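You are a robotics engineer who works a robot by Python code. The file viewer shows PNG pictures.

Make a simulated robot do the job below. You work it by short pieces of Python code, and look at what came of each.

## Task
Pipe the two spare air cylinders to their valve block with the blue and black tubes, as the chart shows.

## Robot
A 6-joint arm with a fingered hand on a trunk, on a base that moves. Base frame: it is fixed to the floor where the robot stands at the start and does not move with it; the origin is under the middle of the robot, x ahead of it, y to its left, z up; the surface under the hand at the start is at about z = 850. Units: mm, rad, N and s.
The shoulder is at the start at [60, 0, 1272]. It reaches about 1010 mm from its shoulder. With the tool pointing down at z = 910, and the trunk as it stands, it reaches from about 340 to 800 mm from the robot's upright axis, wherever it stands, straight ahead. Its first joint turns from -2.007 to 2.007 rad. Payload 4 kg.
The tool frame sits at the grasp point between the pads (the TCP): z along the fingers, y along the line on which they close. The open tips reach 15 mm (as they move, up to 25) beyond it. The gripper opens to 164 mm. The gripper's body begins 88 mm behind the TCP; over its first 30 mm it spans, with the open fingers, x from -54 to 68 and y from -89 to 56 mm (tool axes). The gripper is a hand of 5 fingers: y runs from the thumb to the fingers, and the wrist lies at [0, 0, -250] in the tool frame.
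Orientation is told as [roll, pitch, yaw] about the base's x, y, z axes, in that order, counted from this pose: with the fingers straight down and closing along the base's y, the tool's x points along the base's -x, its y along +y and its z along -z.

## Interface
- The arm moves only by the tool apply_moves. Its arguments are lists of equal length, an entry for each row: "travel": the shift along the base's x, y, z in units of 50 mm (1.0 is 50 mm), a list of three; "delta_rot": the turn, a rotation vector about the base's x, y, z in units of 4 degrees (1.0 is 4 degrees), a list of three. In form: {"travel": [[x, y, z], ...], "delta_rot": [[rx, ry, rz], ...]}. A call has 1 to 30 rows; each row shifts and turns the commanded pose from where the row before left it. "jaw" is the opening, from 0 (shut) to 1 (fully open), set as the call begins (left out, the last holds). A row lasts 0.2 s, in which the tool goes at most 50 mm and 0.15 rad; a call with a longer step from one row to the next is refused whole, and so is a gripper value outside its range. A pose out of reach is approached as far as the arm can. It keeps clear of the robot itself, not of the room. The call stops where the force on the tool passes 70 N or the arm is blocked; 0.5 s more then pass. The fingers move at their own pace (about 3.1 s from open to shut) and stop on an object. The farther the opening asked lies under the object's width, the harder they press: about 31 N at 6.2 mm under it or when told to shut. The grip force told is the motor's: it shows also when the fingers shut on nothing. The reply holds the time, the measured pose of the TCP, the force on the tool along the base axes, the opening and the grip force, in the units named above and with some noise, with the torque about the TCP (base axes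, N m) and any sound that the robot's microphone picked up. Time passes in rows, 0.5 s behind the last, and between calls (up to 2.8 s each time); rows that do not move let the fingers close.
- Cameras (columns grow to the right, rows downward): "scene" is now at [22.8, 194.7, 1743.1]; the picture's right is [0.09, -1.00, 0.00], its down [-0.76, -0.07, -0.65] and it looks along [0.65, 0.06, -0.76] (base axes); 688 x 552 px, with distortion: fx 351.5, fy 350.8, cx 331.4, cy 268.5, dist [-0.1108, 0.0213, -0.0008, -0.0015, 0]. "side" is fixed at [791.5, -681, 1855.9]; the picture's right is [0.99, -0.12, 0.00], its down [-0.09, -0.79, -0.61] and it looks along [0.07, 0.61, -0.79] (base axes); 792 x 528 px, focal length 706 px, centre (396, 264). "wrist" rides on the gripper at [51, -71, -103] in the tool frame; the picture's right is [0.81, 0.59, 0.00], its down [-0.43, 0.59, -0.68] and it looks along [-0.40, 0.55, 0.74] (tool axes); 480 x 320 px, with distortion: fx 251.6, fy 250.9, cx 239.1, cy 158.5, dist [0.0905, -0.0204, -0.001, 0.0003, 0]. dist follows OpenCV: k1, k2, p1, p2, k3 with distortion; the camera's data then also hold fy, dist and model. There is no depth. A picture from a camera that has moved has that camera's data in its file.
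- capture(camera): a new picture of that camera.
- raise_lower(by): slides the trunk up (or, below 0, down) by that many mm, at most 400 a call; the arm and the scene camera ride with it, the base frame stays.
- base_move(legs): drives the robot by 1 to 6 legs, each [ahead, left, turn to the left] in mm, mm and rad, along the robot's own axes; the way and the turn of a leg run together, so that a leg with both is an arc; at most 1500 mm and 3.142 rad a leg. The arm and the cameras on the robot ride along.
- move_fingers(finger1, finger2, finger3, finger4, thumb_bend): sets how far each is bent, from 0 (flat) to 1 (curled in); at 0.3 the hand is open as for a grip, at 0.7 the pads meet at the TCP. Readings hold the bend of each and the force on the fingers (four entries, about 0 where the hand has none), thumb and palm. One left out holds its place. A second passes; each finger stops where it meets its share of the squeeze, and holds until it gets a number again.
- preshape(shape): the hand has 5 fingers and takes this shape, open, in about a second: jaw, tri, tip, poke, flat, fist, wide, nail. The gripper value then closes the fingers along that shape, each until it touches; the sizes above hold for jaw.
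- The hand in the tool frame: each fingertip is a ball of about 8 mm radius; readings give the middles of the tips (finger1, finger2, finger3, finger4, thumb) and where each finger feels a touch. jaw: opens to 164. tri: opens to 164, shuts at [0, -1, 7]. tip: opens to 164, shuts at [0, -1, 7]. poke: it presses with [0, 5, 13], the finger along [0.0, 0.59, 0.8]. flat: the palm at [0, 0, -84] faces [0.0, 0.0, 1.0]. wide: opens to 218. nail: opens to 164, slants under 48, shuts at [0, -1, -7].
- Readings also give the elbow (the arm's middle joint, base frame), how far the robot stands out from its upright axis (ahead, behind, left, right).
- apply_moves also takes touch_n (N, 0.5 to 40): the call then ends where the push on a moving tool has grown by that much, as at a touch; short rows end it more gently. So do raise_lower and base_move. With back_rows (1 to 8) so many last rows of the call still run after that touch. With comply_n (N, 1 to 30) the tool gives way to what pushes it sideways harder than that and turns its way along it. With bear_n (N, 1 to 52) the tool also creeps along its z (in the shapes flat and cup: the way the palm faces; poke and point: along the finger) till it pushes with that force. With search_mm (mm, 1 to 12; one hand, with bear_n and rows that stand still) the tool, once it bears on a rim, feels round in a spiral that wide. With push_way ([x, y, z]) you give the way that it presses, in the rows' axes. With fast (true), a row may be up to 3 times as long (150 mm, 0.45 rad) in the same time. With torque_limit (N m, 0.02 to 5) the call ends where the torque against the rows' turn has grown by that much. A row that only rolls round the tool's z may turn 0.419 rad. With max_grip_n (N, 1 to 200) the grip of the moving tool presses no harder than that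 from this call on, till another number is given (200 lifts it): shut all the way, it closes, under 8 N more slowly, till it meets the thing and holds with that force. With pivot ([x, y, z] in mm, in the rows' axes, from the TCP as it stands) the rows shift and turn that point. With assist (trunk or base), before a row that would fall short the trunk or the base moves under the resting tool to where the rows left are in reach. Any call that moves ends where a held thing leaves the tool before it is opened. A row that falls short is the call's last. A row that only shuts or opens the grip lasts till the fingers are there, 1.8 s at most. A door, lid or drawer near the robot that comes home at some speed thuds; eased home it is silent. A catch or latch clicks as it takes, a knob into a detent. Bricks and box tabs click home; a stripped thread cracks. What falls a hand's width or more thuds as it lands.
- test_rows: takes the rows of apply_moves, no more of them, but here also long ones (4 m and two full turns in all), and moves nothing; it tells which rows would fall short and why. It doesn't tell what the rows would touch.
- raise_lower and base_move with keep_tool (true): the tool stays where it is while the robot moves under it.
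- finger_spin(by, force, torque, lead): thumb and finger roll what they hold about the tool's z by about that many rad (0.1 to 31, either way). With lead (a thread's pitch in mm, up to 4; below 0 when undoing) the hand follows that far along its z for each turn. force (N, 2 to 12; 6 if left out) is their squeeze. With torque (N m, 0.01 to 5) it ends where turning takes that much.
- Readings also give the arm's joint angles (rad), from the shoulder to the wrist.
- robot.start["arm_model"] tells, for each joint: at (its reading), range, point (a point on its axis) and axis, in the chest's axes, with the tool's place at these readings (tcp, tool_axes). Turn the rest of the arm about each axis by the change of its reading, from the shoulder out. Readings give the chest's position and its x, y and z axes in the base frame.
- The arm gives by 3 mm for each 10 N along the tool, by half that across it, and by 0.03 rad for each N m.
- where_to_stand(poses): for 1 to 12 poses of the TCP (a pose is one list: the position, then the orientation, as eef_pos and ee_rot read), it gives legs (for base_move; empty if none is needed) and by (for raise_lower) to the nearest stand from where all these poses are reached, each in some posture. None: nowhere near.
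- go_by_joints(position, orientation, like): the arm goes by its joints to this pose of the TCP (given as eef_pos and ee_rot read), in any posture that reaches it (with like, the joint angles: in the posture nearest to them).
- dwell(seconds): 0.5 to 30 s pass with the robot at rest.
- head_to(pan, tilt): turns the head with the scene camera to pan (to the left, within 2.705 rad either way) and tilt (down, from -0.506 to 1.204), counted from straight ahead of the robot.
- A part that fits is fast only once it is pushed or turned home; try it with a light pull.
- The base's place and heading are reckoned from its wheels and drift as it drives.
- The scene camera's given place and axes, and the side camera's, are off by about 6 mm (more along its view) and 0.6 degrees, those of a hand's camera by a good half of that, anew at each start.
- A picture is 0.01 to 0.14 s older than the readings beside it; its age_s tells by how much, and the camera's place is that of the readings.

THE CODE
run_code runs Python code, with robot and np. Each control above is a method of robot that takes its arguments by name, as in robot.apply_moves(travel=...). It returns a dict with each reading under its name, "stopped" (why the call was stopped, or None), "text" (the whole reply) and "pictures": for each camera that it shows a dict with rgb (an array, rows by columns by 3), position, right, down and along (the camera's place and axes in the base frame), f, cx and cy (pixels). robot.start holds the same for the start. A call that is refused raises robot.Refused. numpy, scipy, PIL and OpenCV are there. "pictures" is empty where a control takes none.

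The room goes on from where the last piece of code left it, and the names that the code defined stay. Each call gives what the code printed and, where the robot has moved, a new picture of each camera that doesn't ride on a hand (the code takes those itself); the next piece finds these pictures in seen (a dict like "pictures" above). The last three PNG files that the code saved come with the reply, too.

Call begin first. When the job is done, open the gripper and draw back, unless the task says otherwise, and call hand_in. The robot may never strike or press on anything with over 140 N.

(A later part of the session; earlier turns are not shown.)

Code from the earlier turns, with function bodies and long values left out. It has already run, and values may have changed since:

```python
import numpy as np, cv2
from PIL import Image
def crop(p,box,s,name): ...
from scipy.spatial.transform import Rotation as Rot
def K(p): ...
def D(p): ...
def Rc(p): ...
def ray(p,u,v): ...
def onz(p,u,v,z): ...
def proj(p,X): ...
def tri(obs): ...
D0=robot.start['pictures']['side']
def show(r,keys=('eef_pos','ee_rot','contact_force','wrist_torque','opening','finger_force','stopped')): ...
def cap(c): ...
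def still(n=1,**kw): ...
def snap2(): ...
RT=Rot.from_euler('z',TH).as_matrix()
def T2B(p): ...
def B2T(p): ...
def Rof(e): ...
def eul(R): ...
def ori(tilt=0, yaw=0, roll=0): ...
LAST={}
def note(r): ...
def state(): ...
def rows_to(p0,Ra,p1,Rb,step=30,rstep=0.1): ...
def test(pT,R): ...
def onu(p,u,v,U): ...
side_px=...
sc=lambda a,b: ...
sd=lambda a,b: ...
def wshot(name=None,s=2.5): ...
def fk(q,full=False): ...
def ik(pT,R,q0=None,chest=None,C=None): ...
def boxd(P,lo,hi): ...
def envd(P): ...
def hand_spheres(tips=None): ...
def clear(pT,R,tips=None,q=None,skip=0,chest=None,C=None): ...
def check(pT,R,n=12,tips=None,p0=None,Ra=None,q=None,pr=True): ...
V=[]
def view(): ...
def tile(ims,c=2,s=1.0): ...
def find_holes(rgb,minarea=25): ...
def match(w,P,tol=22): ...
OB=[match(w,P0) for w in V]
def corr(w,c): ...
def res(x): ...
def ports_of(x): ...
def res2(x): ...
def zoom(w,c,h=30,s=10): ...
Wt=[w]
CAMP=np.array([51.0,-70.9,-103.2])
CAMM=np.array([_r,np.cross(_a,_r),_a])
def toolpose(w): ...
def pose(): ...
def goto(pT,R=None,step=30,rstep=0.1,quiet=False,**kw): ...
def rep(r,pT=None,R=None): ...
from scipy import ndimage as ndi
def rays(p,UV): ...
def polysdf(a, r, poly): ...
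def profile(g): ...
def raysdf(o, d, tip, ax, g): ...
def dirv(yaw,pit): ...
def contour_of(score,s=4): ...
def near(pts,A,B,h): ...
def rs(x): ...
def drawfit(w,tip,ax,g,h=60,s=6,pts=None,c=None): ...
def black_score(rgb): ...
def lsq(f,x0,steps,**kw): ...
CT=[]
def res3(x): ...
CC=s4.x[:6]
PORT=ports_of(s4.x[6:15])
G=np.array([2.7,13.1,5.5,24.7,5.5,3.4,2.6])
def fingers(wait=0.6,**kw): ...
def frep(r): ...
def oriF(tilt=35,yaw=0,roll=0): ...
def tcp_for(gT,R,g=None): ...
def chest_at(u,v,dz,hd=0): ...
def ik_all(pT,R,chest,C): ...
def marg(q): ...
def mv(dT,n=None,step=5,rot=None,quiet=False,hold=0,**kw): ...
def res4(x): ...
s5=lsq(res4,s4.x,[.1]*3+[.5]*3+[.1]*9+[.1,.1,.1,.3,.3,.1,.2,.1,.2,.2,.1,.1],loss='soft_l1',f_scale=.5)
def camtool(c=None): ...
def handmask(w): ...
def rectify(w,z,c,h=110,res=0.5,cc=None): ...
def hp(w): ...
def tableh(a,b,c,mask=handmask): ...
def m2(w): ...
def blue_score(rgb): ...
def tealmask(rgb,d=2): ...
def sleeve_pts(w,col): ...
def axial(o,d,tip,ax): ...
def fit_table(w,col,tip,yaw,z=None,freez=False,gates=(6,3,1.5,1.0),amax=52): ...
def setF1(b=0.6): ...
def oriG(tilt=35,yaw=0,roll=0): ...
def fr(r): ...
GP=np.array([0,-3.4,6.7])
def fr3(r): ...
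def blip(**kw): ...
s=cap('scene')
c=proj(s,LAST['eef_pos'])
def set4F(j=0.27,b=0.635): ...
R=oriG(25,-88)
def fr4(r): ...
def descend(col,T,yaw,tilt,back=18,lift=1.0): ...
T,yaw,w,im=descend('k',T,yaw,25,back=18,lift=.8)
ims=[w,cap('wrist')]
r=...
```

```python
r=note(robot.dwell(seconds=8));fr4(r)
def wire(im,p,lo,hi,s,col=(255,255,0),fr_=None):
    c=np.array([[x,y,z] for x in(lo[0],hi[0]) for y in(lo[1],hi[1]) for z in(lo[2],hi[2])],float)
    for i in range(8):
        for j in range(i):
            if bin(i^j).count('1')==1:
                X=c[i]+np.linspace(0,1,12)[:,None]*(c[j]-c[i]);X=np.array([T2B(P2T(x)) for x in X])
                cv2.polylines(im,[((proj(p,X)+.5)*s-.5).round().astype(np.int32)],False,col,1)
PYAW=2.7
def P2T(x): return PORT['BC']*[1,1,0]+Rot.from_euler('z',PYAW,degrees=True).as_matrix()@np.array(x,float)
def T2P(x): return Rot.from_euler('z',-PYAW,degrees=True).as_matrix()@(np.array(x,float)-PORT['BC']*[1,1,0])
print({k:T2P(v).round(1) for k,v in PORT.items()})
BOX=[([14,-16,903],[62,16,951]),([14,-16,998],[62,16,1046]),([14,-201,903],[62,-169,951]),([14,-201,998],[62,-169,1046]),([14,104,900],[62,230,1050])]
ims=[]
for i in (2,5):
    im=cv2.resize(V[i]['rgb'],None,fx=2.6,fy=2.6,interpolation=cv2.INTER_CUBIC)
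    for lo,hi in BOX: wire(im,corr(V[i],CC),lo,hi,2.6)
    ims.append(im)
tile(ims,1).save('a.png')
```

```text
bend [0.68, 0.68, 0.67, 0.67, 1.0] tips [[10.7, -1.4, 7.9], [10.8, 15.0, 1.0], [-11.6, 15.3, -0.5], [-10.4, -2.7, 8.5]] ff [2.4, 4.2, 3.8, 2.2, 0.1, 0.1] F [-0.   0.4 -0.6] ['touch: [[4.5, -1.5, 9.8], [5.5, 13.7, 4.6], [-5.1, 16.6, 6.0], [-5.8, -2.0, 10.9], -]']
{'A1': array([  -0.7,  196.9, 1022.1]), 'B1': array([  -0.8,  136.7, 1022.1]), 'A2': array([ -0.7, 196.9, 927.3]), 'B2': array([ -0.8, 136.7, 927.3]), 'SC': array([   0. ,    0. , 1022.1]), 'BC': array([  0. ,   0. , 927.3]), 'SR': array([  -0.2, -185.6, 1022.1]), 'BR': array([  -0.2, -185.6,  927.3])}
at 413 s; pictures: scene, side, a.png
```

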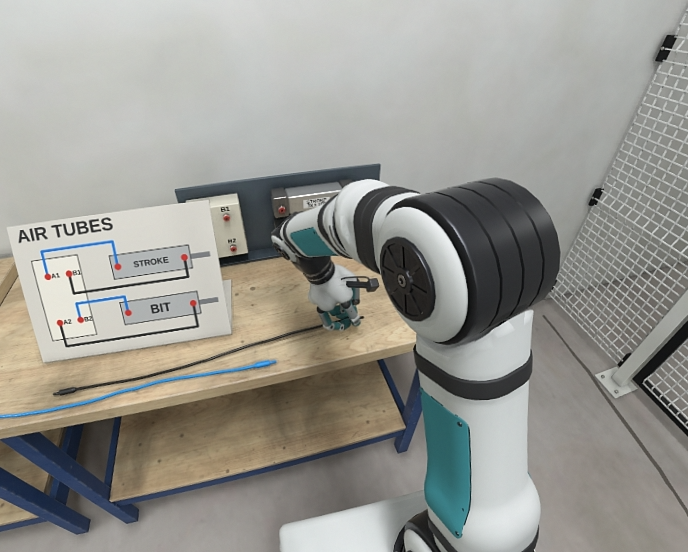

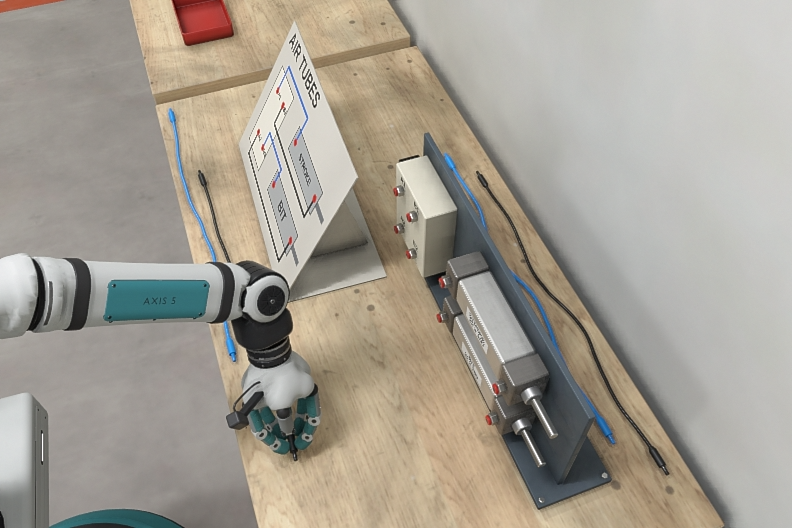

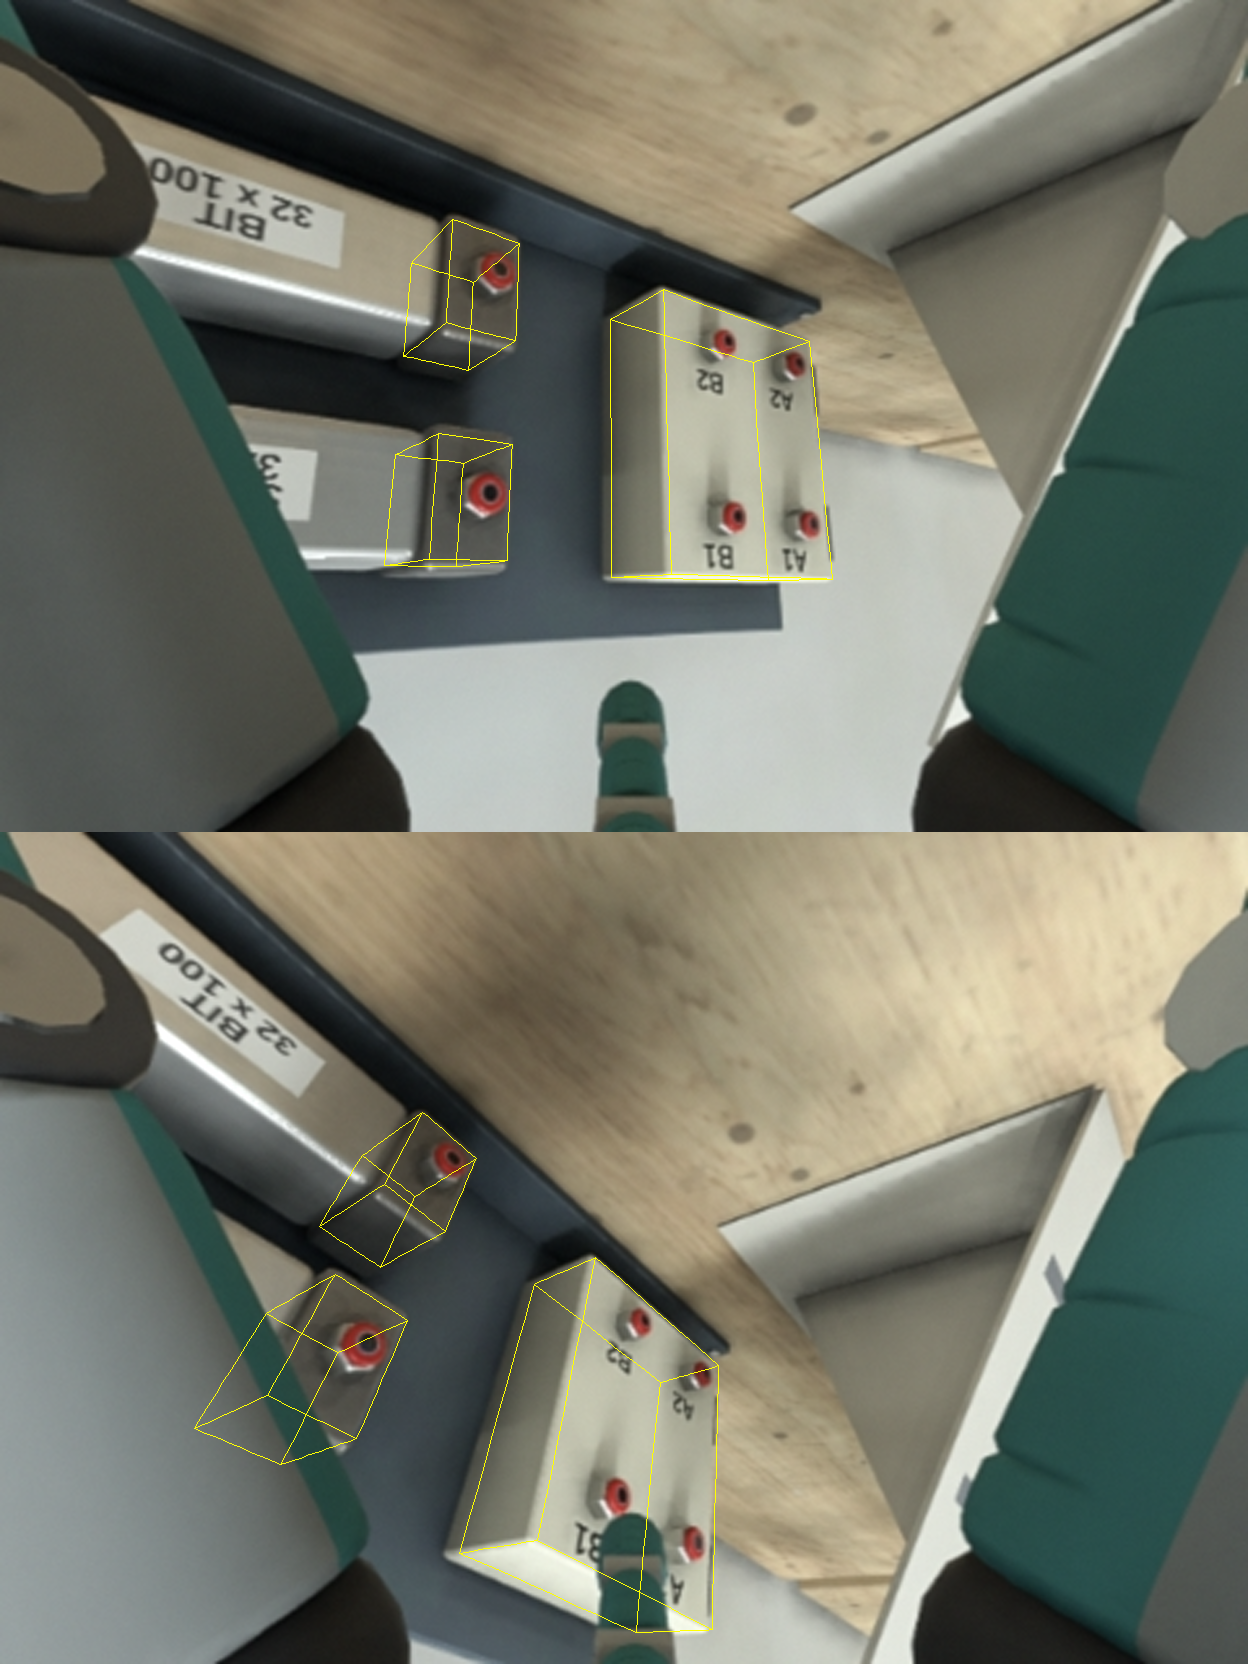

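```python
f_=lambda a,b:(a/2.6-.3,b/2.6-.3)
for n,a,b in (('base rear R',(791,208),(719,393)),('gusset rear',(890,251),(797,467))):
    X,e=tri([(corr(V[2],CC),*f_(*a)),(corr(V[5],CC),*f_(*b))]);print(n,B2T(X),e)
def onv(p,u,v,Vv):
    o,d=ray(p,u,v);o=B2T(o);d=B2T(d); return o+d*(Vv-o[1])/d[1]
print('front corner',B2T(onz(corr(V[5],CC),*f_(1102,252),857)))
for vv in(-105,-110):print('top corner',onv(corr(V[2],CC),*f_(932,747),vv),onv(corr(V[2],CC),*f_(1170,220),vv))
def trays(w,pts):
    p=camtool();x=cv2.undistortPointsIter(np.array(pts,float).reshape(-1,1,2),K(p),D(p),None,None,(3,30,1e-9))[:,0]
    d=np.c_[x,np.ones(len(x))]@Rc(p);return p['position'],d/np.linalg.norm(d,axis=1)[:,None]
def dtool(a,b):
    a,b=np.radians([a,b]);return np.array([np.sin(b),-np.cos(a)*np.cos(b),np.sin(a)*np.cos(b)])
def drawtool(w,tip,ax,pts=None,h=60,s=6,c=None):
    p=camtool()
    if c is None:c=proj(p,tip-ax*12)
    im=zoom(w,c,h,s).copy();x0,y0=int(round(c[0]))-h,int(round(c[1]))-h
    f=lambda uv:((np.array(uv)-[x0,y0]+.5)*s-.5)
    e1=np.cross(ax,[0,0,1.]);e1/=np.linalg.norm(e1);e2=np.cross(ax,e1);an=np.linspace(0,2*np.pi,24)
    for a,r in profile(G)[1:6]:
        X=tip-ax*a+r*(np.cos(an)[:,None]*e1+np.sin(an)[:,None]*e2)
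        cv2.polylines(im,[f(proj(p,X)).round().astype(np.int32)],True,(255,255,0),1)
    if pts is not None:
        for q in f(pts): cv2.circle(im,(int(q[0]),int(q[1])),1,(255,0,0),-1)
    return im
def fit_hand(w,col,x0=(0,-18.5,18.5,25,0),xc=None,bc=0,gates=(4,2,1,.8),teal=True,pr=True):
    sc_=black_score(w['rgb']) if col=='k' else blue_score(w['rgb'])
    pts=sleeve_pts(w,col);o,d=trays(w,pts);x=np.array(x0,float)
    if xc is None: xc=np.mean([t[0] for t in w['tips'][:4]])
    for g in gates:
        a,rr=axial(o,d,x[:3],dtool(*x[3:]));k=np.where((a>-g-4)&(a<43)&(rr<7+g))[0];k=k[abs(raysdf(o,d[k],x[:3],dtool(*x[3:]),G))<g]
        f=lambda y:np.r_[raysdf(o,d[k],y[:3],dtool(*y[3:]),G),((y[:3]-dtool(*y[3:])*28)[0]-xc)*3,(y[4]-bc)*1.0,(y[3]-x0[3])*.05]
        s=lsq(f,x,[.1,.1,.1,.3,.3],loss='soft_l1',f_scale=.3);x=s.x
    if pr:print('in hand: tip',x[:3].round(1),'a %.1f b %.1f'%tuple(x[3:]),'n',len(k),'rms %.2f'%np.std(s.fun))
    return x,drawtool(w,x[:3],dtool(*x[3:]),pts[k])
w=view();H,im=fit_hand(w,'k');Image.fromarray(im).save('a.png')
for bv,bu,dz in((-370,97,-280),(-600,120,-280),(-700,150,-280),(-700,150,-350)):
    ch,C=chest_at(bu,bv,dz)
    for rl in(0,-15,-30):
        R=oriG(26,2.7,rl);p=tcp_for(PORT['BR']+[13,0,0],R,H[:3])
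        print(bv,dz,rl,[(q.round(2).tolist(),round(float(marg(q)),2)) for q in ik_all(p,R,ch,C) if abs(q[4])<2])
```

```text
base rear R [856.59 -94.98 853.31] [0.56, 0.56]
gusset rear [847.46  -6.44 852.4 ] [0.67, 0.67]
front corner [666.42 -97.27 857.  ]
top corner [ 810.97 -105.   1114.08] [ 708.94 -105.    939.16]
top corner [ 808.41 -110.   1113.1 ] [ 708.27 -110.    941.43]
in hand: tip [ -0.4 -21.3  16.2] a 27.0 b -0.5 n 94 rms 0.11
-370 -280 0 [([0.12, 0.62, 0.0, 1.3, 0.1, 0.78, 2.92], 0.08)]
-370 -280 -15 [([0.02, 0.6, 0.0, 1.34, -0.31, 0.74, -3.09], -0.09)]
-370 -280 -30 [([-0.07, 0.62, 0.0, 1.37, -0.71, 0.78, -2.82], 0.18)]
-600 -280 0 [([-0.26, 0.6, 0.0, 1.33, -0.13, 0.77, -2.86], 0.14)]
-600 -280 -15 [([-0.35, 0.65, 0.0, 1.27, -0.47, 0.9, -2.67], 0.33)]
-600 -280 -30 [([-0.43, 0.73, 0.0, 1.2, -0.73, 1.05, -2.56], 0.36)]
-700 -280 0 [([-0.42, 0.61, 0.0, 1.31, -0.22, 0.81, -2.64], 0.36)]
-700 -280 -15 [([-0.51, 0.7, 0.0, 1.19, -0.5, 0.99, -2.52], 0.42)]
-700 -280 -30 [([-0.58, 0.8, 0.0, 1.07, -0.72, 1.19, -2.48], 0.23)]
-700 -350 0 [([-0.42, 0.57, 0.0, 1.2, -0.2, 0.96, -2.69], 0.32)]
-700 -350 -15 [([-0.51, 0.66, 0.0, 1.08, -0.46, 1.13, -2.6], 0.29)]
-700 -350 -30 [([-0.58, 0.77, 0.0, 0.96, -0.69, 1.3, -2.58], 0.11)]
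at 413 s; pictures: scene, side, a.png
```

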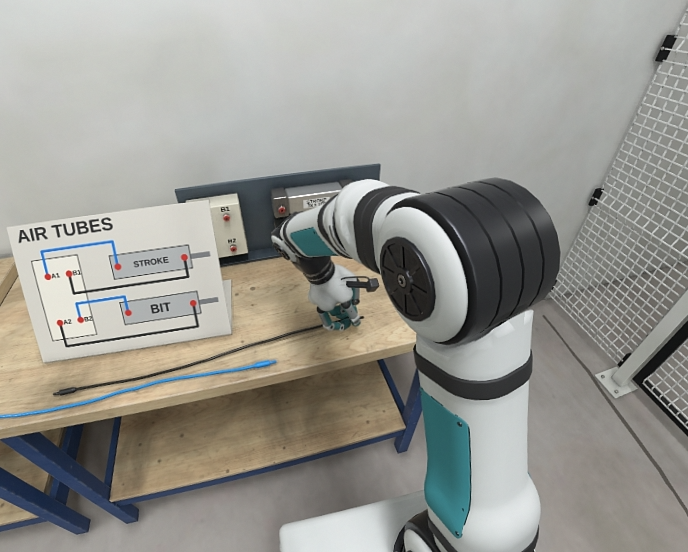

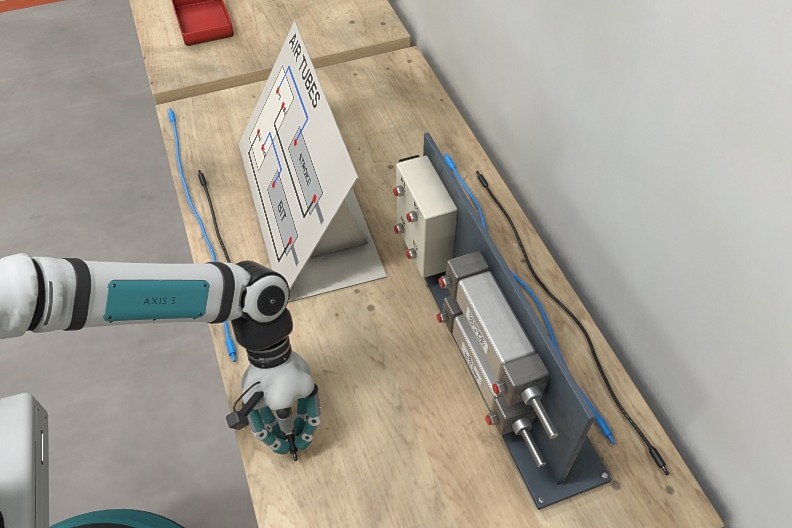

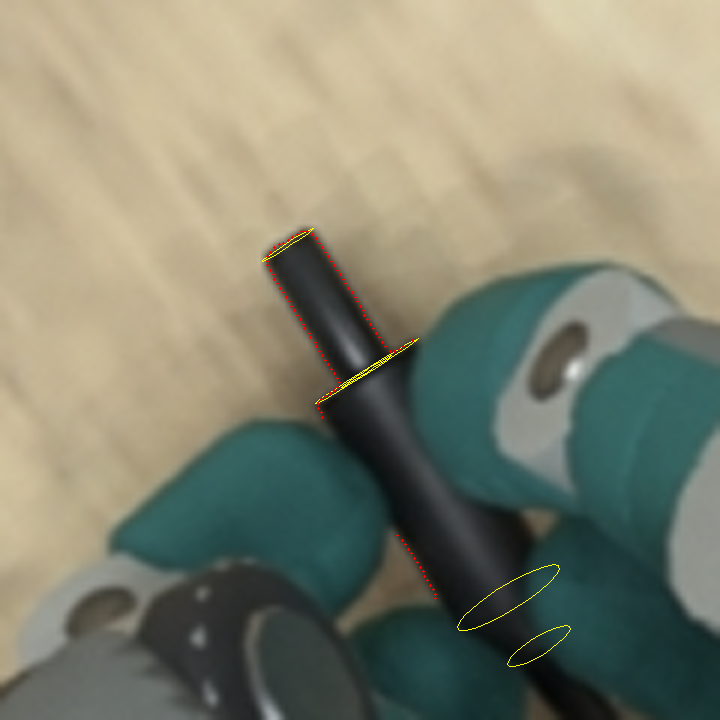

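```python
CC4=CC.copy()
Wh=w;ptsH=sleeve_pts(w,'k');o,d=trays(w,ptsH);a,rr=axial(o,d,H[:3],dtool(*H[3:]));k=np.where((a>-4)&(a<43)&(rr<8))[0];ptsH=ptsH[k[abs(raysdf(o,d[k],H[:3],dtool(*H[3:]),G))<.8]]
def fake(pT,R):
    p=dict(V[0]);p['position']=T2B(pT)+R@CAMP;p['right'],p['down'],p['along']=CAMM@R.T;return p
PS=[(fake([609.7,-286,881.1],ori(0,-90.2)),[610.4,-314.9,857.1]),(fake([607.8,-284.2,880.4],ori(0,84)),[603.8,-311,857.1])]
PS=[(p,proj(corr(p,CC4),T2B(X))) for p,X in PS]
def shifted(w,dp):
    p=dict(w);p['position']=w['position']+dp;return p
def avgpose(w): return (w['eef']-toolpose(w)[0])/2
allv=V+Wt
def res6(x):
    c=x[:6];P=ports_of(x[6:15]);y=x[15:20];h=x[20:25];t2=x[25:27];N=x[27:].reshape(-1,3);e=[]
    for w,o,n_ in zip(V,OB,N):
        p=corr(shifted(w,n_+avgpose(w)),c)
        for n,uv in o.items(): e+=list((proj(p,T2B(P[n]))-uv)/.3)
    for w,ct,n_ in zip(Wt,CT,N[6:]):
        o,d=rays(corr(shifted(w,n_+avgpose(w)),c),ct[2][::6]);e+=list(raysdf(o,d,y[:3],dirv(*y[3:5]),G)/.3)
    for (p,uv),n_ in zip(PS,N[9:]): e+=list((proj(corr(shifted(p,n_),c),T2B([*t2,856.8]))-uv)/.5)
    p=camtool(c);xx=cv2.undistortPointsIter(ptsH[::2].reshape(-1,1,2),K(p),D(p),None,None,(3,30,1e-9))[:,0];d=np.c_[xx,np.ones(len(xx))]@Rc(p);d/=np.linalg.norm(d,axis=1)[:,None]
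    ax=dtool(*h[3:]);e+=list(raysdf(p['position'],d,h[:3],ax,G)/.3)
    g=h[:3]-ax*20
    e+=[(g[0]+.2)/.4,(.423*g[1]+.906*g[2]-9.8)/.8,h[4]/1.,(h[3]-25)/2,(y[2]-856.8)/.8,y[4]/.7]
    return np.r_[e,c[:3]/[3,3,5],c[3:]/6,N.ravel()/.6]
x0=np.r_[s5.x[:15],s5.x[15:20],H,607,-313,np.zeros(33)]
s6=lsq(res6,x0,[.1]*3+[.5]*3+[.1]*9+[.1,.1,.1,.3,.3]*2+[.1]*35)
print(s6.x[:6],s6.x[6:15],s6.x[15:20],s6.x[20:25],s6.cost);print(s6.x[27:].reshape(-1,3));print(s6.fun[-45:-39])
print(np.sqrt(np.diag(np.linalg.inv(s6.jac.T@s6.jac)))[:15])
```

```text
[-3.02 -3.62  2.    2.39 -4.25 -3.6 ] [ 897.34    2.33   -0.15  -55.83 -115.9  -253.26 -439.5  1019.06  923.99] [ 602.94 -309.01  857.85  -87.24   -0.29] [ -0.32 -21.29  21.5   27.73  -0.36] 31.54388333142629
[[-0.68 -0.16 -0.63]
 [ 0.43  0.14  0.34]
 [ 1.03 -0.85  0.19]
 [-0.28 -0.1  -0.1 ]
 [-0.18  0.92  0.04]
 [-0.32  0.04  0.15]
 [-0.15  0.05 -0.69]
 [ 0.68 -0.67  0.25]
 [-0.5   0.59 -0.16]
 [-0.35 -0.17 -0.15]
 [ 0.35  0.17 -0.19]]
[ 0.01 -0.33 -0.36  1.36  1.31 -0.42]
[0.43 0.48 0.61 2.04 2.14 1.37 1.3  0.18 0.54 1.8  1.48 0.84 0.61 0.72 1.07]
at 413 s; pictures: none, as the robot has not moved
```

```python
CC=s6.x[:6];PORT=ports_of(s6.x[6:15]);PYAW=s6.x[7];ZT=851.3
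print({k:v.round(1) for k,v in PORT.items()})
w=view();H,im=fit_hand(w,'k',x0=s6.x[20:25])
S=cap('scene')
for uv in((610,380),(590,345),(545,298),(680,450)): print(uv,B2T(onz(S,*uv,0)))
for n,a,b in (('base rear R',(791,208),(719,393)),('gusset rear',(890,251),(797,467))):
    X,e=tri([(corr(V[2],CC),*f_(*a)),(corr(V[5],CC),*f_(*b))]);print(n,B2T(X),e)
print('front corner',B2T(onz(corr(V[5],CC),*f_(1102,252),852)))
print('top corner',onv(corr(V[2],CC),*f_(932,747),-98))
CH=dict(v=-97,u0=668,u1=821)
def envd(P,skip=None):
    P=np.atleast_2d(P); out={}
    out['table']=boxd(P,[540,-690,800],[1190,520,ZT])
    Q=(P-PORT['BC']*[1,1,0])@Rot.from_euler('z',PYAW,degrees=True).as_matrix()
    z1,z2=PORT['SC'][2],PORT['BC'][2]
    d=[boxd(Q,[14,-204,z-28],[69,18,z+28]) for z in(z1,z2)]+[boxd(Q,[28,-280,z-12],[54,-204,z+12]) for z in(z1,z2)]
    d+=[boxd(Q,[14,102,z2-28],[69,232,z1+29]),boxd(Q,[68,-290,850],[80,262,1078]),boxd(Q,[25,-312,850],[145,275,864])]
    out['panel']=np.min(d,0)
    out['fit']=np.min([boxd(Q,T2P(PORT[n])-[0,8,8],T2P(PORT[n])+[14,8,8]) for n in PORT if np.linalg.norm(PORT[n]-SK[0])>1],0)
    a=np.array([CH['u0'],850.]);b=np.array([CH['u1'],1114.]);e=(b-a)/np.linalg.norm(b-a);n=np.array([-e[1],e[0]])
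    Q=np.c_[(P[:,[0,2]]-a)@e,P[:,1],(P[:,[0,2]]-a)@n]
    out['chart']=boxd(Q,[0,CH['v'],-2],[np.linalg.norm(b-a),340,2])
    out['wall']=1190-P[:,0]
    return out
SK=[PORT['BR']]
def hand_spheres(tips=None):
    if tips is None: tips=LAST['fingertips']
    S=[];az=np.radians([-18,54,126,198,270])
    for i,(t,a) in enumerate(zip(tips,az)):
        e=np.array([np.cos(a),np.sin(a),0]);t=np.array(t,float);b=e*42+[0,0,-95]
        d=np.linalg.norm(t-b);m=(t+b)/2;ax=(t-b)/d;o=e-ax*(e@ax);o/=np.linalg.norm(o)
        k=m+o*np.sqrt(max(0,(61 if i==4 else 57)**2-(d/2)**2))
        for s in np.linspace(0,1,5): S.append([*(b+(k-b)*s),10.5])
        for s in np.linspace(0,1,6)[1:]: S.append([*(k+(t-k)*s),10.5-2.5*s])
    for a in np.radians(np.arange(0,360,20)): S+=[[44*np.cos(a),44*np.sin(a),z,12] for z in(-96,-110,-123)]
    S+= [[0,0,-140,42],[0,0,-175,45],[0,0,-210,55],[0,0,-250,66],[53,-74,-106,15],[55,-76,-120,17],[40,-55,-118,10]]
    return np.array(S)
for bv,bu in((-620,130),):
    ch,C=chest_at(bu,bv,-280)
    for rl in(10,0,-10,-20,-30):
        R=oriG(H[3],PYAW,rl);p=tcp_for(PORT['BR']+[13,0,0],R,H[:3]);qs=[q for q in ik_all(p,R,ch,C) if abs(q[4])<2]
        print(rl,qs[0].round(2),clear(p,R,None,qs[0],chest=ch,C=C))
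```

```text
{'A1': array([ 889.3,  -56. , 1019.1]), 'B1': array([ 891.7, -116. , 1019.1]), 'A2': array([889.3, -56. , 924. ]), 'B2': array([ 891.7, -116. ,  924. ]), 'SC': array([ 897.5, -253.3, 1019.1]), 'BC': array([ 897.5, -253.3,  924. ]), 'SR': array([ 905. , -439.3, 1019.1]), 'BR': array([ 905. , -439.3,  924. ])}
in hand: tip [ -0.3 -21.3  21.5] a 28.2 b -0.5 n 94 rms 0.12
(610, 380) [  689.19 -1766.7      0.  ]
(590, 345) [  904.61 -1825.57     0.  ]
(545, 298) [ 1286.13 -1808.27     0.  ]
(680, 450) [  303.22 -1814.43     0.  ]
base rear R [857.66 -97.99 852.11] [0.84, 0.84]
gusset rear [849.27 -10.27 851.38] [0.82, 0.82]
front corner [668.42 -96.55 852.  ]
top corner [ 816.58  -98.   1112.32]
10 [-0.23  0.54  0.    1.45  0.1   0.64 -2.98] {'table': 64, 'panel': 12, 'fit': 6, 'chart': 313, 'wall': 268}
0 [-0.29  0.56  0.    1.41 -0.18  0.71 -2.78] {'table': 66, 'panel': 11, 'fit': 4, 'chart': 288, 'wall': 269}
-10 [-0.36  0.59  0.    1.36 -0.42  0.8  -2.64] {'table': 65, 'panel': 12, 'fit': 5, 'chart': 249, 'wall': 270}
-20 [-0.41  0.64  0.    1.31 -0.61  0.91 -2.55] {'table': 63, 'panel': 12, 'fit': 15, 'chart': 210, 'wall': 271}
-30 [-0.47  0.7   0.    1.25 -0.77  1.03 -2.49] {'table': 61, 'panel': 12, 'fit': 22, 'chart': 173, 'wall': 272}
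at 414 s; pictures: scene, side
```

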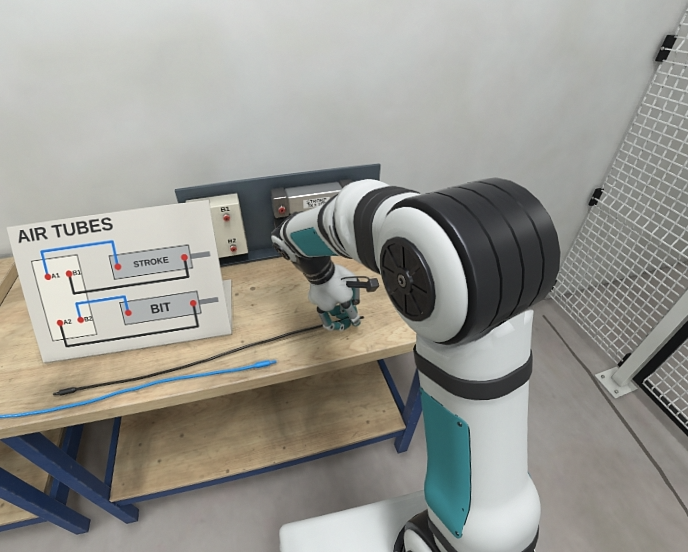

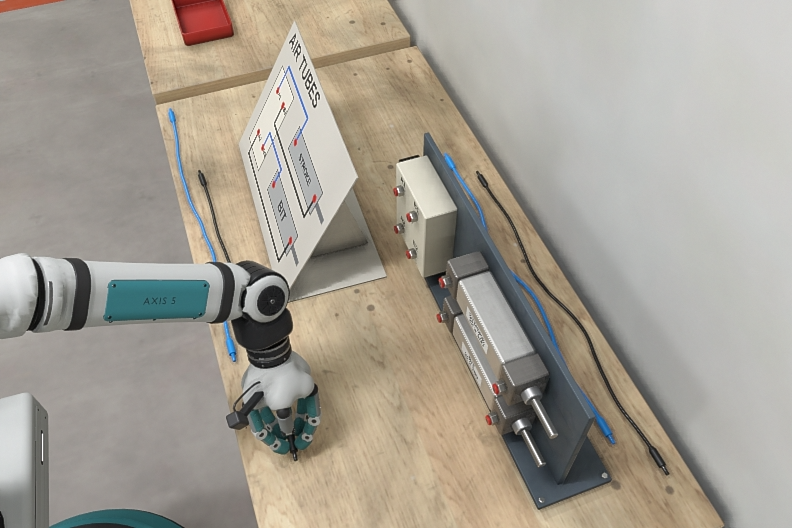

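```python
def gotip(X,R,**kw): return goto(tcp_for(X,R,H[:3]),R,**kw)
R=oriG(H[3],-40);X=[720,-470,905];check(tcp_for(X,R,H[:3]),R)
r=gotip(X,R,step=8,rstep=.05);fr4(r)
r=note(robot.base_move(legs=[[30,-250,0]],keep_tool=True));rep(r);fr4(r);print(B2T(r['chest position']))
robot.head_to(pan=0.1,tilt=0.7)
w=view();H,im=fit_hand(w,'k',x0=H)
R=oriG(H[3],PYAW,-20);X=PORT['BR']+[-60,-2,0];check(tcp_for(X,R,H[:3]),R)
```

```text
chk {'table': 27, 'panel': 188, 'fit': 184, 'chart': 169, 'wall': 460} ikerr 0.0 margin 0.32 j5 min|q5| 0.64 qend [-0.    0.17  0.    2.01 -0.53  0.64 -2.07]
at [ 698.  -451.9  915.8] F [-0.7  0.7  0.4] err [ 0.4 -0.2  1.9] rot 0.37deg q [ 0.    0.17  0.    2.01 -0.52  0.64 -2.09] 
bend [0.68, 0.68, 0.67, 0.68, 1.0] tips [[10.7, -1.4, 7.9], [10.8, 15.0, 1.0], [-11.6, 15.3, -0.5], [-10.4, -2.7, 8.5]] ff [2.5, 3.9, 3.9, 2.1, 0.1, 0.1] F [-0.7  0.7  0.4] ['touch: [[5.3, -1.1, 9.9], [6.1, 13.4, 4.4], [-4.9, 15.9, 7.5], [-5.3, -1.9, 10.7], -]']
at [ 695.7 -434.7  915.9] F [ 0.1 -0.3  0.3] q [-0.53  0.26  0.    1.88 -0.59  0.91 -1.57] 
bend [0.68, 0.68, 0.67, 0.68, 1.0] tips [[10.7, -1.4, 7.9], [10.8, 15.0, 1.0], [-11.6, 15.3, -0.5], [-10.4, -2.7, 8.5]] ff [2.4, 3.7, 3.6, 2.2, 0.0, 0.0] F [ 0.1 -0.3  0.3] ['touch: [[5.0, -1.4, 11.1], [4.8, 13.9, 7.0], [-5.2, 16.4, 6.7], [-5.0, -1.3, 11.2], -]']
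[ 125.77 -608.94  992.6 ]
in hand: tip [ -0.  -20.8  22.7] a 30.0 b 0.2 n 100 rms 0.13
  chk {'table': 50, 'panel': 81, 'fit': 75, 'chart': 234, 'wall': 348} ikerr 0.0 margin 0.51 j5 min|q5| 0.81 qend [-0.45  0.43  0.    1.64 -0.71  0.81 -2.4 ]
at 426 s; pictures: scene, side
```

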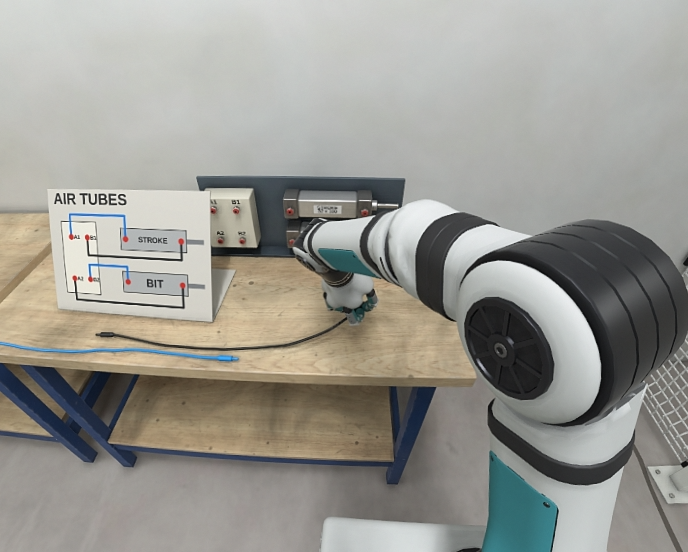

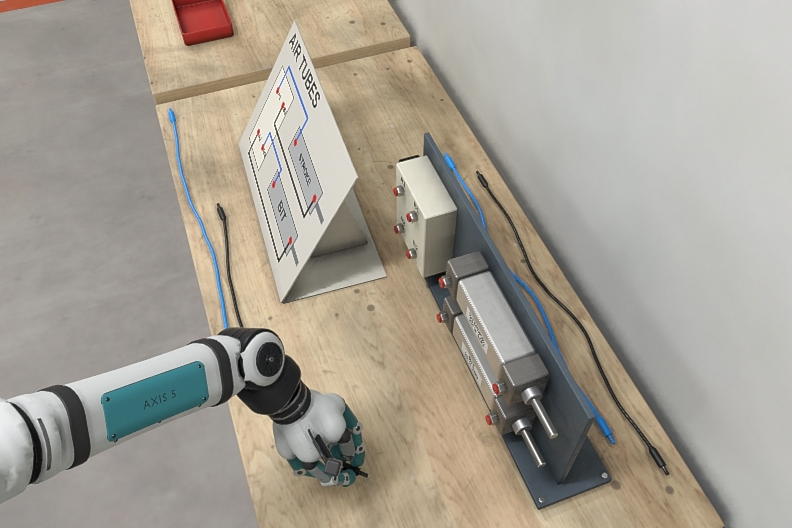

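```python
AX=dirv(PYAW,0)
X=PORT['BR']-AX*50
r=gotip(X,R,step=8,rstep=.05);fr4(r)
w=view();H,im=fit_hand(w,'k',x0=H)
def markports(w,s=2.5,P=None):
    im=cv2.resize(w['rgb'],None,fx=s,fy=s,interpolation=cv2.INTER_CUBIC);p=corr(w,CC)
    for n,X in (P or PORT).items():
        if (T2B(X)-p['position'])@p['along']<20: continue
        uv=(proj(p,T2B(X))+.5)*s-.5
        if 0<uv[0]<im.shape[1] and 0<uv[1]<im.shape[0]: cv2.drawMarker(im,(int(uv[0]),int(uv[1])),(0,255,255),cv2.MARKER_CROSS,14,1)
    return im
Image.fromarray(markports(w)).save('a.png')
s=cap('side');Image.fromarray(zoom(s,(470,420),70,6)).save('b.png')
```

```text
at [ 824.8 -440.3  933.7] F [ 0.4 -0.2 -0.2] err [-0.7 -0.9  0.9] rot 0.29deg q [-0.44  0.45  0.    1.6  -0.7   0.82 -2.41] 
bend [0.67, 0.68, 0.68, 0.68, 1.0] tips [[12.7, -5.9, 7.7], [9.9, 14.3, 1.6], [-11.0, 13.9, 0.1], [-9.6, -5.1, 6.9]] ff [0.3, 2.4, 2.7, 0.1, 0.1, 0.1] F [ 0.4 -0.2 -0.2] ['touch: [-, [3.8, 13.4, 6.0], [-4.8, 14.6, 6.2], -, -]']
in hand: tip [  2.7 -20.3  29.6] a 36.1 b 5.9 n 108 rms 0.58
at 432 s; pictures: scene, side, a.png, b.png
```

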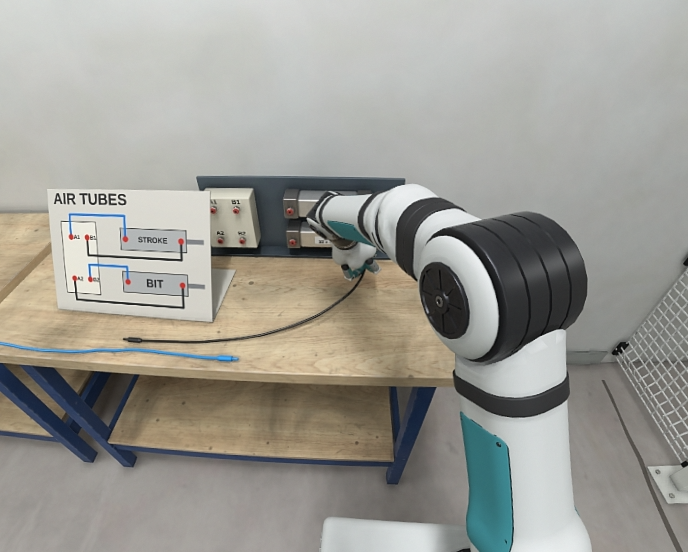

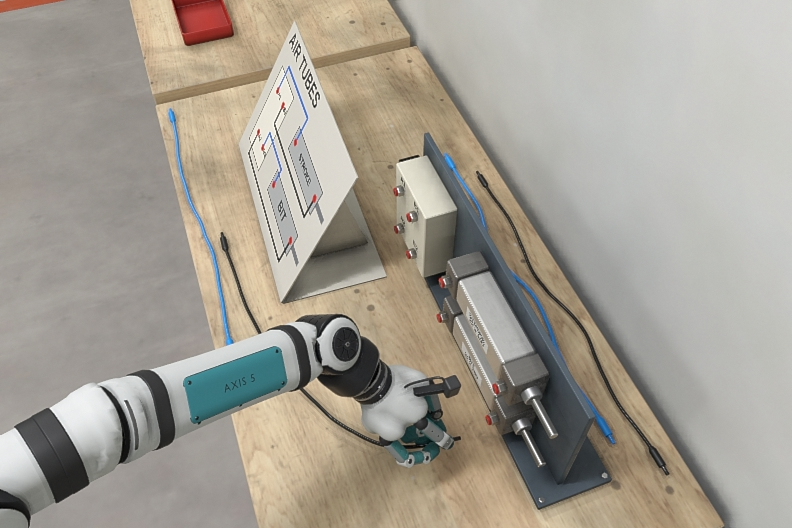

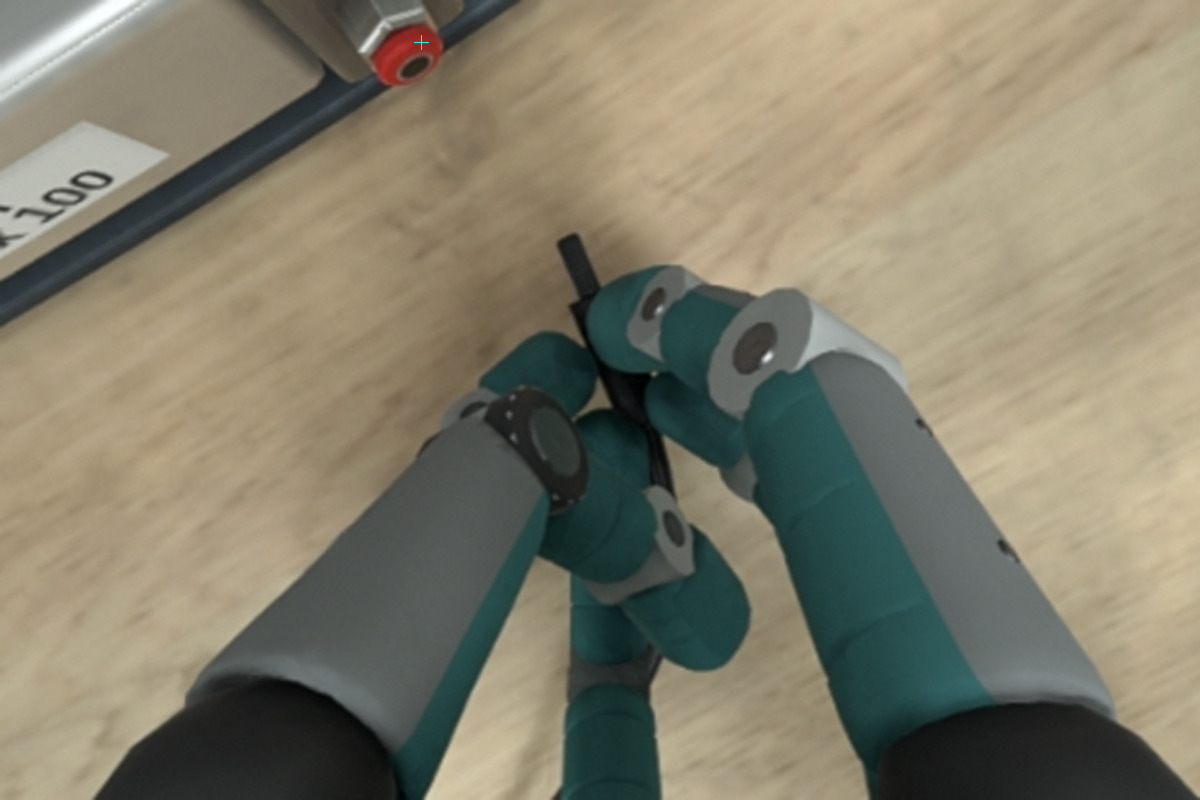

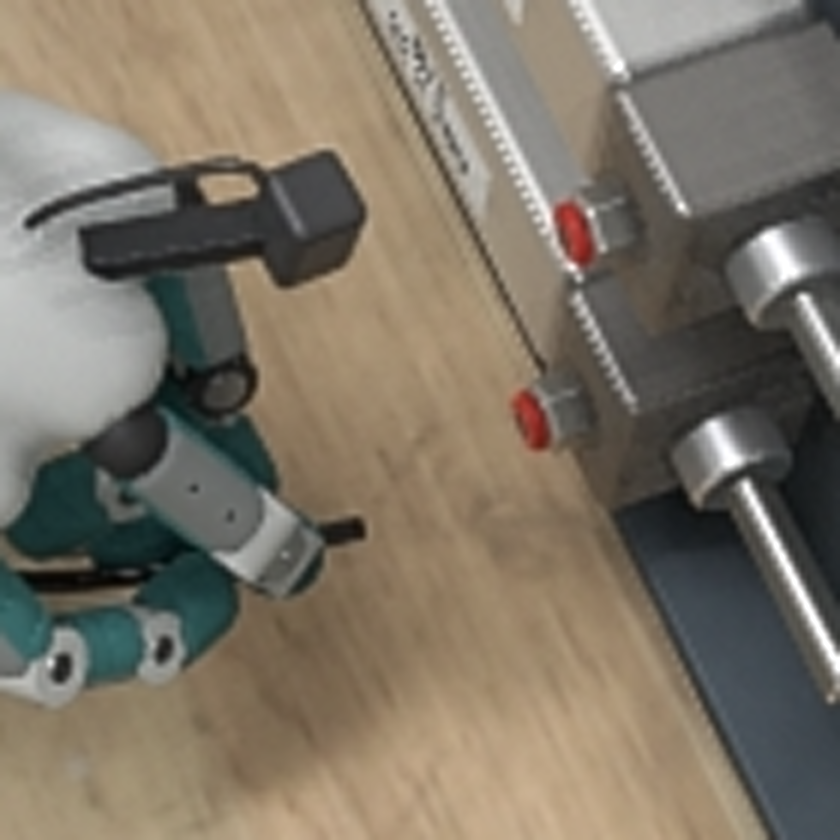

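```python
def red_blobs(rgb):
    a=rgb.astype(float);s=np.clip((a[...,0]-np.maximum(a[...,1],a[...,2])-45)/40,0,1)*(a[...,0]>1.6*a[...,1])
    lab,n=ndi.label(ndi.binary_fill_holes(ndi.binary_closing(s>0.1)));out=[]
    for i in range(1,n+1):
        m=lab==i
        if m.sum()<12: continue
        ww=np.maximum(s,ndi.binary_erosion(m))*ndi.binary_dilation(m);yy,xx=np.indices(m.shape)
        out.append(((xx*ww).sum()/ww.sum(),(yy*ww).sum()/ww.sum(),m.sum()))
    return np.array(out)
B=red_blobs(D0['rgb']);SB={}
for n in PORT:
    d=np.linalg.norm(B[:,:2]-side_px[n],axis=1);SB[n]=B[d.argmin(),:2]
WPORT={k:v.copy() for k,v in PORT.items()}
def rs_(c): return np.r_[np.concatenate([(proj(corr(D0,c),T2B(WPORT[n]+AX*2.0))-SB[n])/.3 for n in PORT]),c[:3]/12,c[3:]/12]
sS=lsq(rs_,np.zeros(6),[.1]*6);CS=sS.x;print(CS,sS.fun*.3)
OFF=np.zeros(3)
def port_off(w,name,z=0):
    Hh=find_holes(w['rgb'],60);p=corr(w,CC);uv=proj(p,T2B(WPORT[name]+OFF));d=np.linalg.norm(Hh[:,:2]-uv,axis=1);uv=Hh[d.argmin(),:2]
    return B2T(onz(p,*uv,WPORT[name][2]+z))-WPORT[name],uv
OFF,uv=port_off(w,'BR');print('OFF',OFF,uv)
PORT={k:v+OFF for k,v in WPORT.items()};SK=[PORT['BR']]
def side_of(s): 
    p=corr(s,CS);p['position']=p['position']+T2B(OFF);return p
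pts=sleeve_pts(w,'k');o,d=trays(w,pts)
for b0,a0 in((0,45),(6,36),(10,25)):
    x=np.array([b0*.6,14.5-39*np.cos(np.radians(a0)),6+39*np.sin(np.radians(a0)),a0,b0])
    for g in(5,2,1,.8):
        a,rr=axial(o,d,x[:3],dtool(*x[3:]));k=np.where((a>-g-4)&(a<16)&(rr<7+g))[0];k=k[abs(raysdf(o,d[k],x[:3],dtool(*x[3:]),G))<g]
        f=lambda y:np.r_[raysdf(o,d[k],y[:3],dtool(*y[3:]),G),(y[:3]-dtool(*y[3:])*39.5-[-.5,15,6.5])*[1,.3,.5]]
        s_=lsq(f,x,[.1,.1,.1,.3,.3],loss='soft_l1',f_scale=.3);x=s_.x
    print(x,s_.cost,len(k))
p,R=toolpose(w);tipw=p+R@x[:3];print('side px predicted',proj(side_of(s),tipw),'seen',np.array([364,530])/6+[400,350]-.42)
Image.fromarray(drawtool(w,x[:3],dtool(*x[3:]),pts[k])).save('a.png')
```

```text
[ 5.98 -2.81 -0.94 -3.7   5.08  0.01] [ 0.07 -0.03 -0.09  0.02 -0.22 -0.54  0.1   0.35  0.17  0.11  0.06  0.32 -0.1  -0.22  0.01 -0.01  0.15 -0.07 -0.02 -0.09  0.13  0.  ]
OFF [-3.25  3.55  0.  ] [165.59  26.39]
[  3.85 -21.95  26.36  30.74   6.84] 0.8885002275712601 79
[  3.85 -21.95  26.36  30.74   6.85] 0.8885093481873432 79
[  3.84 -21.94  26.38  30.77   6.84] 0.8884261480884981 79
side px predicted [460.37 435.95] seen [460.25 437.91]
at 432 s; pictures: a.png
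```

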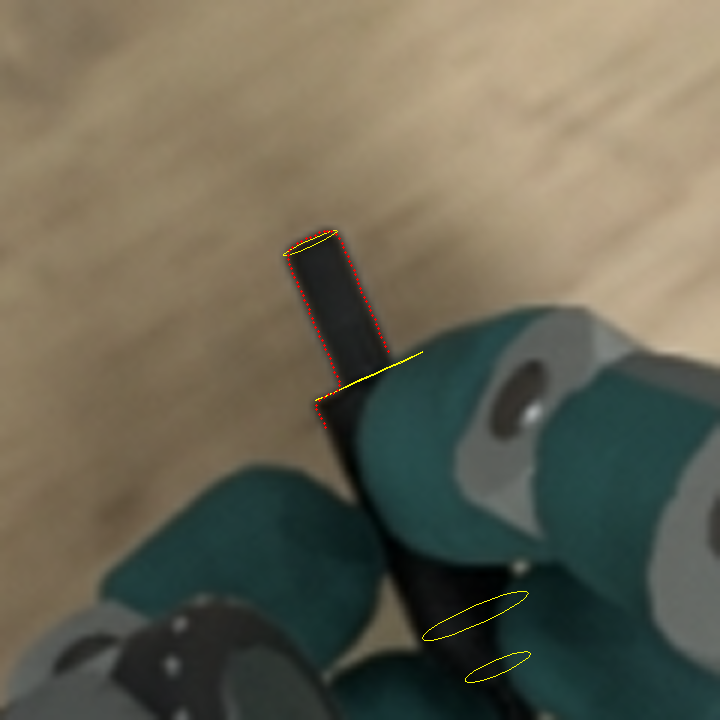

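```python
def oriH(H,roll,yaw=None,pitch=0):
    Rcor=Rot.align_vectors([dtool(H[3],0)],[dtool(H[3],H[4])])[0].as_matrix()
    Rp=RT@Rot.from_euler('z',PYAW if yaw is None else yaw,degrees=True).as_matrix()@Rot.from_euler('y',-pitch,degrees=True).as_matrix()@RT.T
    return Rp@oriG(H[3],0,roll)@Rcor
H=np.array([2.2,-20.2,31,38,4.])
R=oriH(H,-20);X=PORT['BR']-AX*25;check(tcp_for(X,R,H[:3]),R,n=4)
r=gotip(X,R,step=4,rstep=.03);fr4(r)
r=gotip(PORT['BR']-AX*6,R,step=3,touch_n=2);fr4(r)
def look2(name,hs=30):
    w=view();s=cap('side');p=corr(w,CC);c=proj(p,T2B(PORT[name]-AX*8))
    a=zoom(w,c,50,6);b=zoom(s,SB[name]-[6,-1],hs,300//hs)
    Image.fromarray(np.hstack([a,b])).save('a.png');return w,s
w,s=look2('BR')
```

```text
chk {'table': 62, 'panel': 57, 'fit': 54, 'chart': 234, 'wall': 331} ikerr 0.0 margin 0.60 j6 min|q5| 0.64 qend [-0.43  0.43  0.    1.68 -0.83  0.64 -2.36]
at [ 841.4 -434.   935. ] F [ 0.2 -0.  -0.6] err [-0.2  0.4 -0.4] rot 0.37deg q [-0.42  0.43  0.    1.68 -0.83  0.64 -2.38] 
bend [0.69, 0.68, 0.67, 0.69, 1.0] tips [[8.6, -5.6, 6.3], [10.8, 14.3, 2.1], [-10.5, 14.7, 1.3], [-10.0, -3.4, 7.5]] ff [0.7, 1.8, 2.5, 0.0, 0.0, 0.0] F [ 0.2 -0.  -0.6] ['touch: [[6.1, -2.1, 10.7], [4.3, 13.2, 6.8], [-5.2, 14.8, 6.8], -, -]']
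at [ 860.1 -434.7  934.7] F [-0.5 -1.  -1.4] err [-0.4 -1.1 -0.6] rot 0.28deg q [-0.41  0.47  0.    1.61 -0.82  0.65 -2.39] 
bend [0.69, 0.68, 0.67, 0.69, 1.0] tips [[8.6, -5.6, 6.3], [10.8, 14.3, 2.1], [-10.5, 14.7, 1.3], [-10.0, -3.4, 7.5]] ff [0.7, 1.8, 2.5, 0.1, 0.0, 0.0] F [-0.5 -1.  -1.4] ['touch: [[5.7, -1.5, 11.1], [4.0, 12.7, 7.9], [-5.1, 14.9, 6.6], -, -]']
at 436 s; pictures: scene, side, a.png
```

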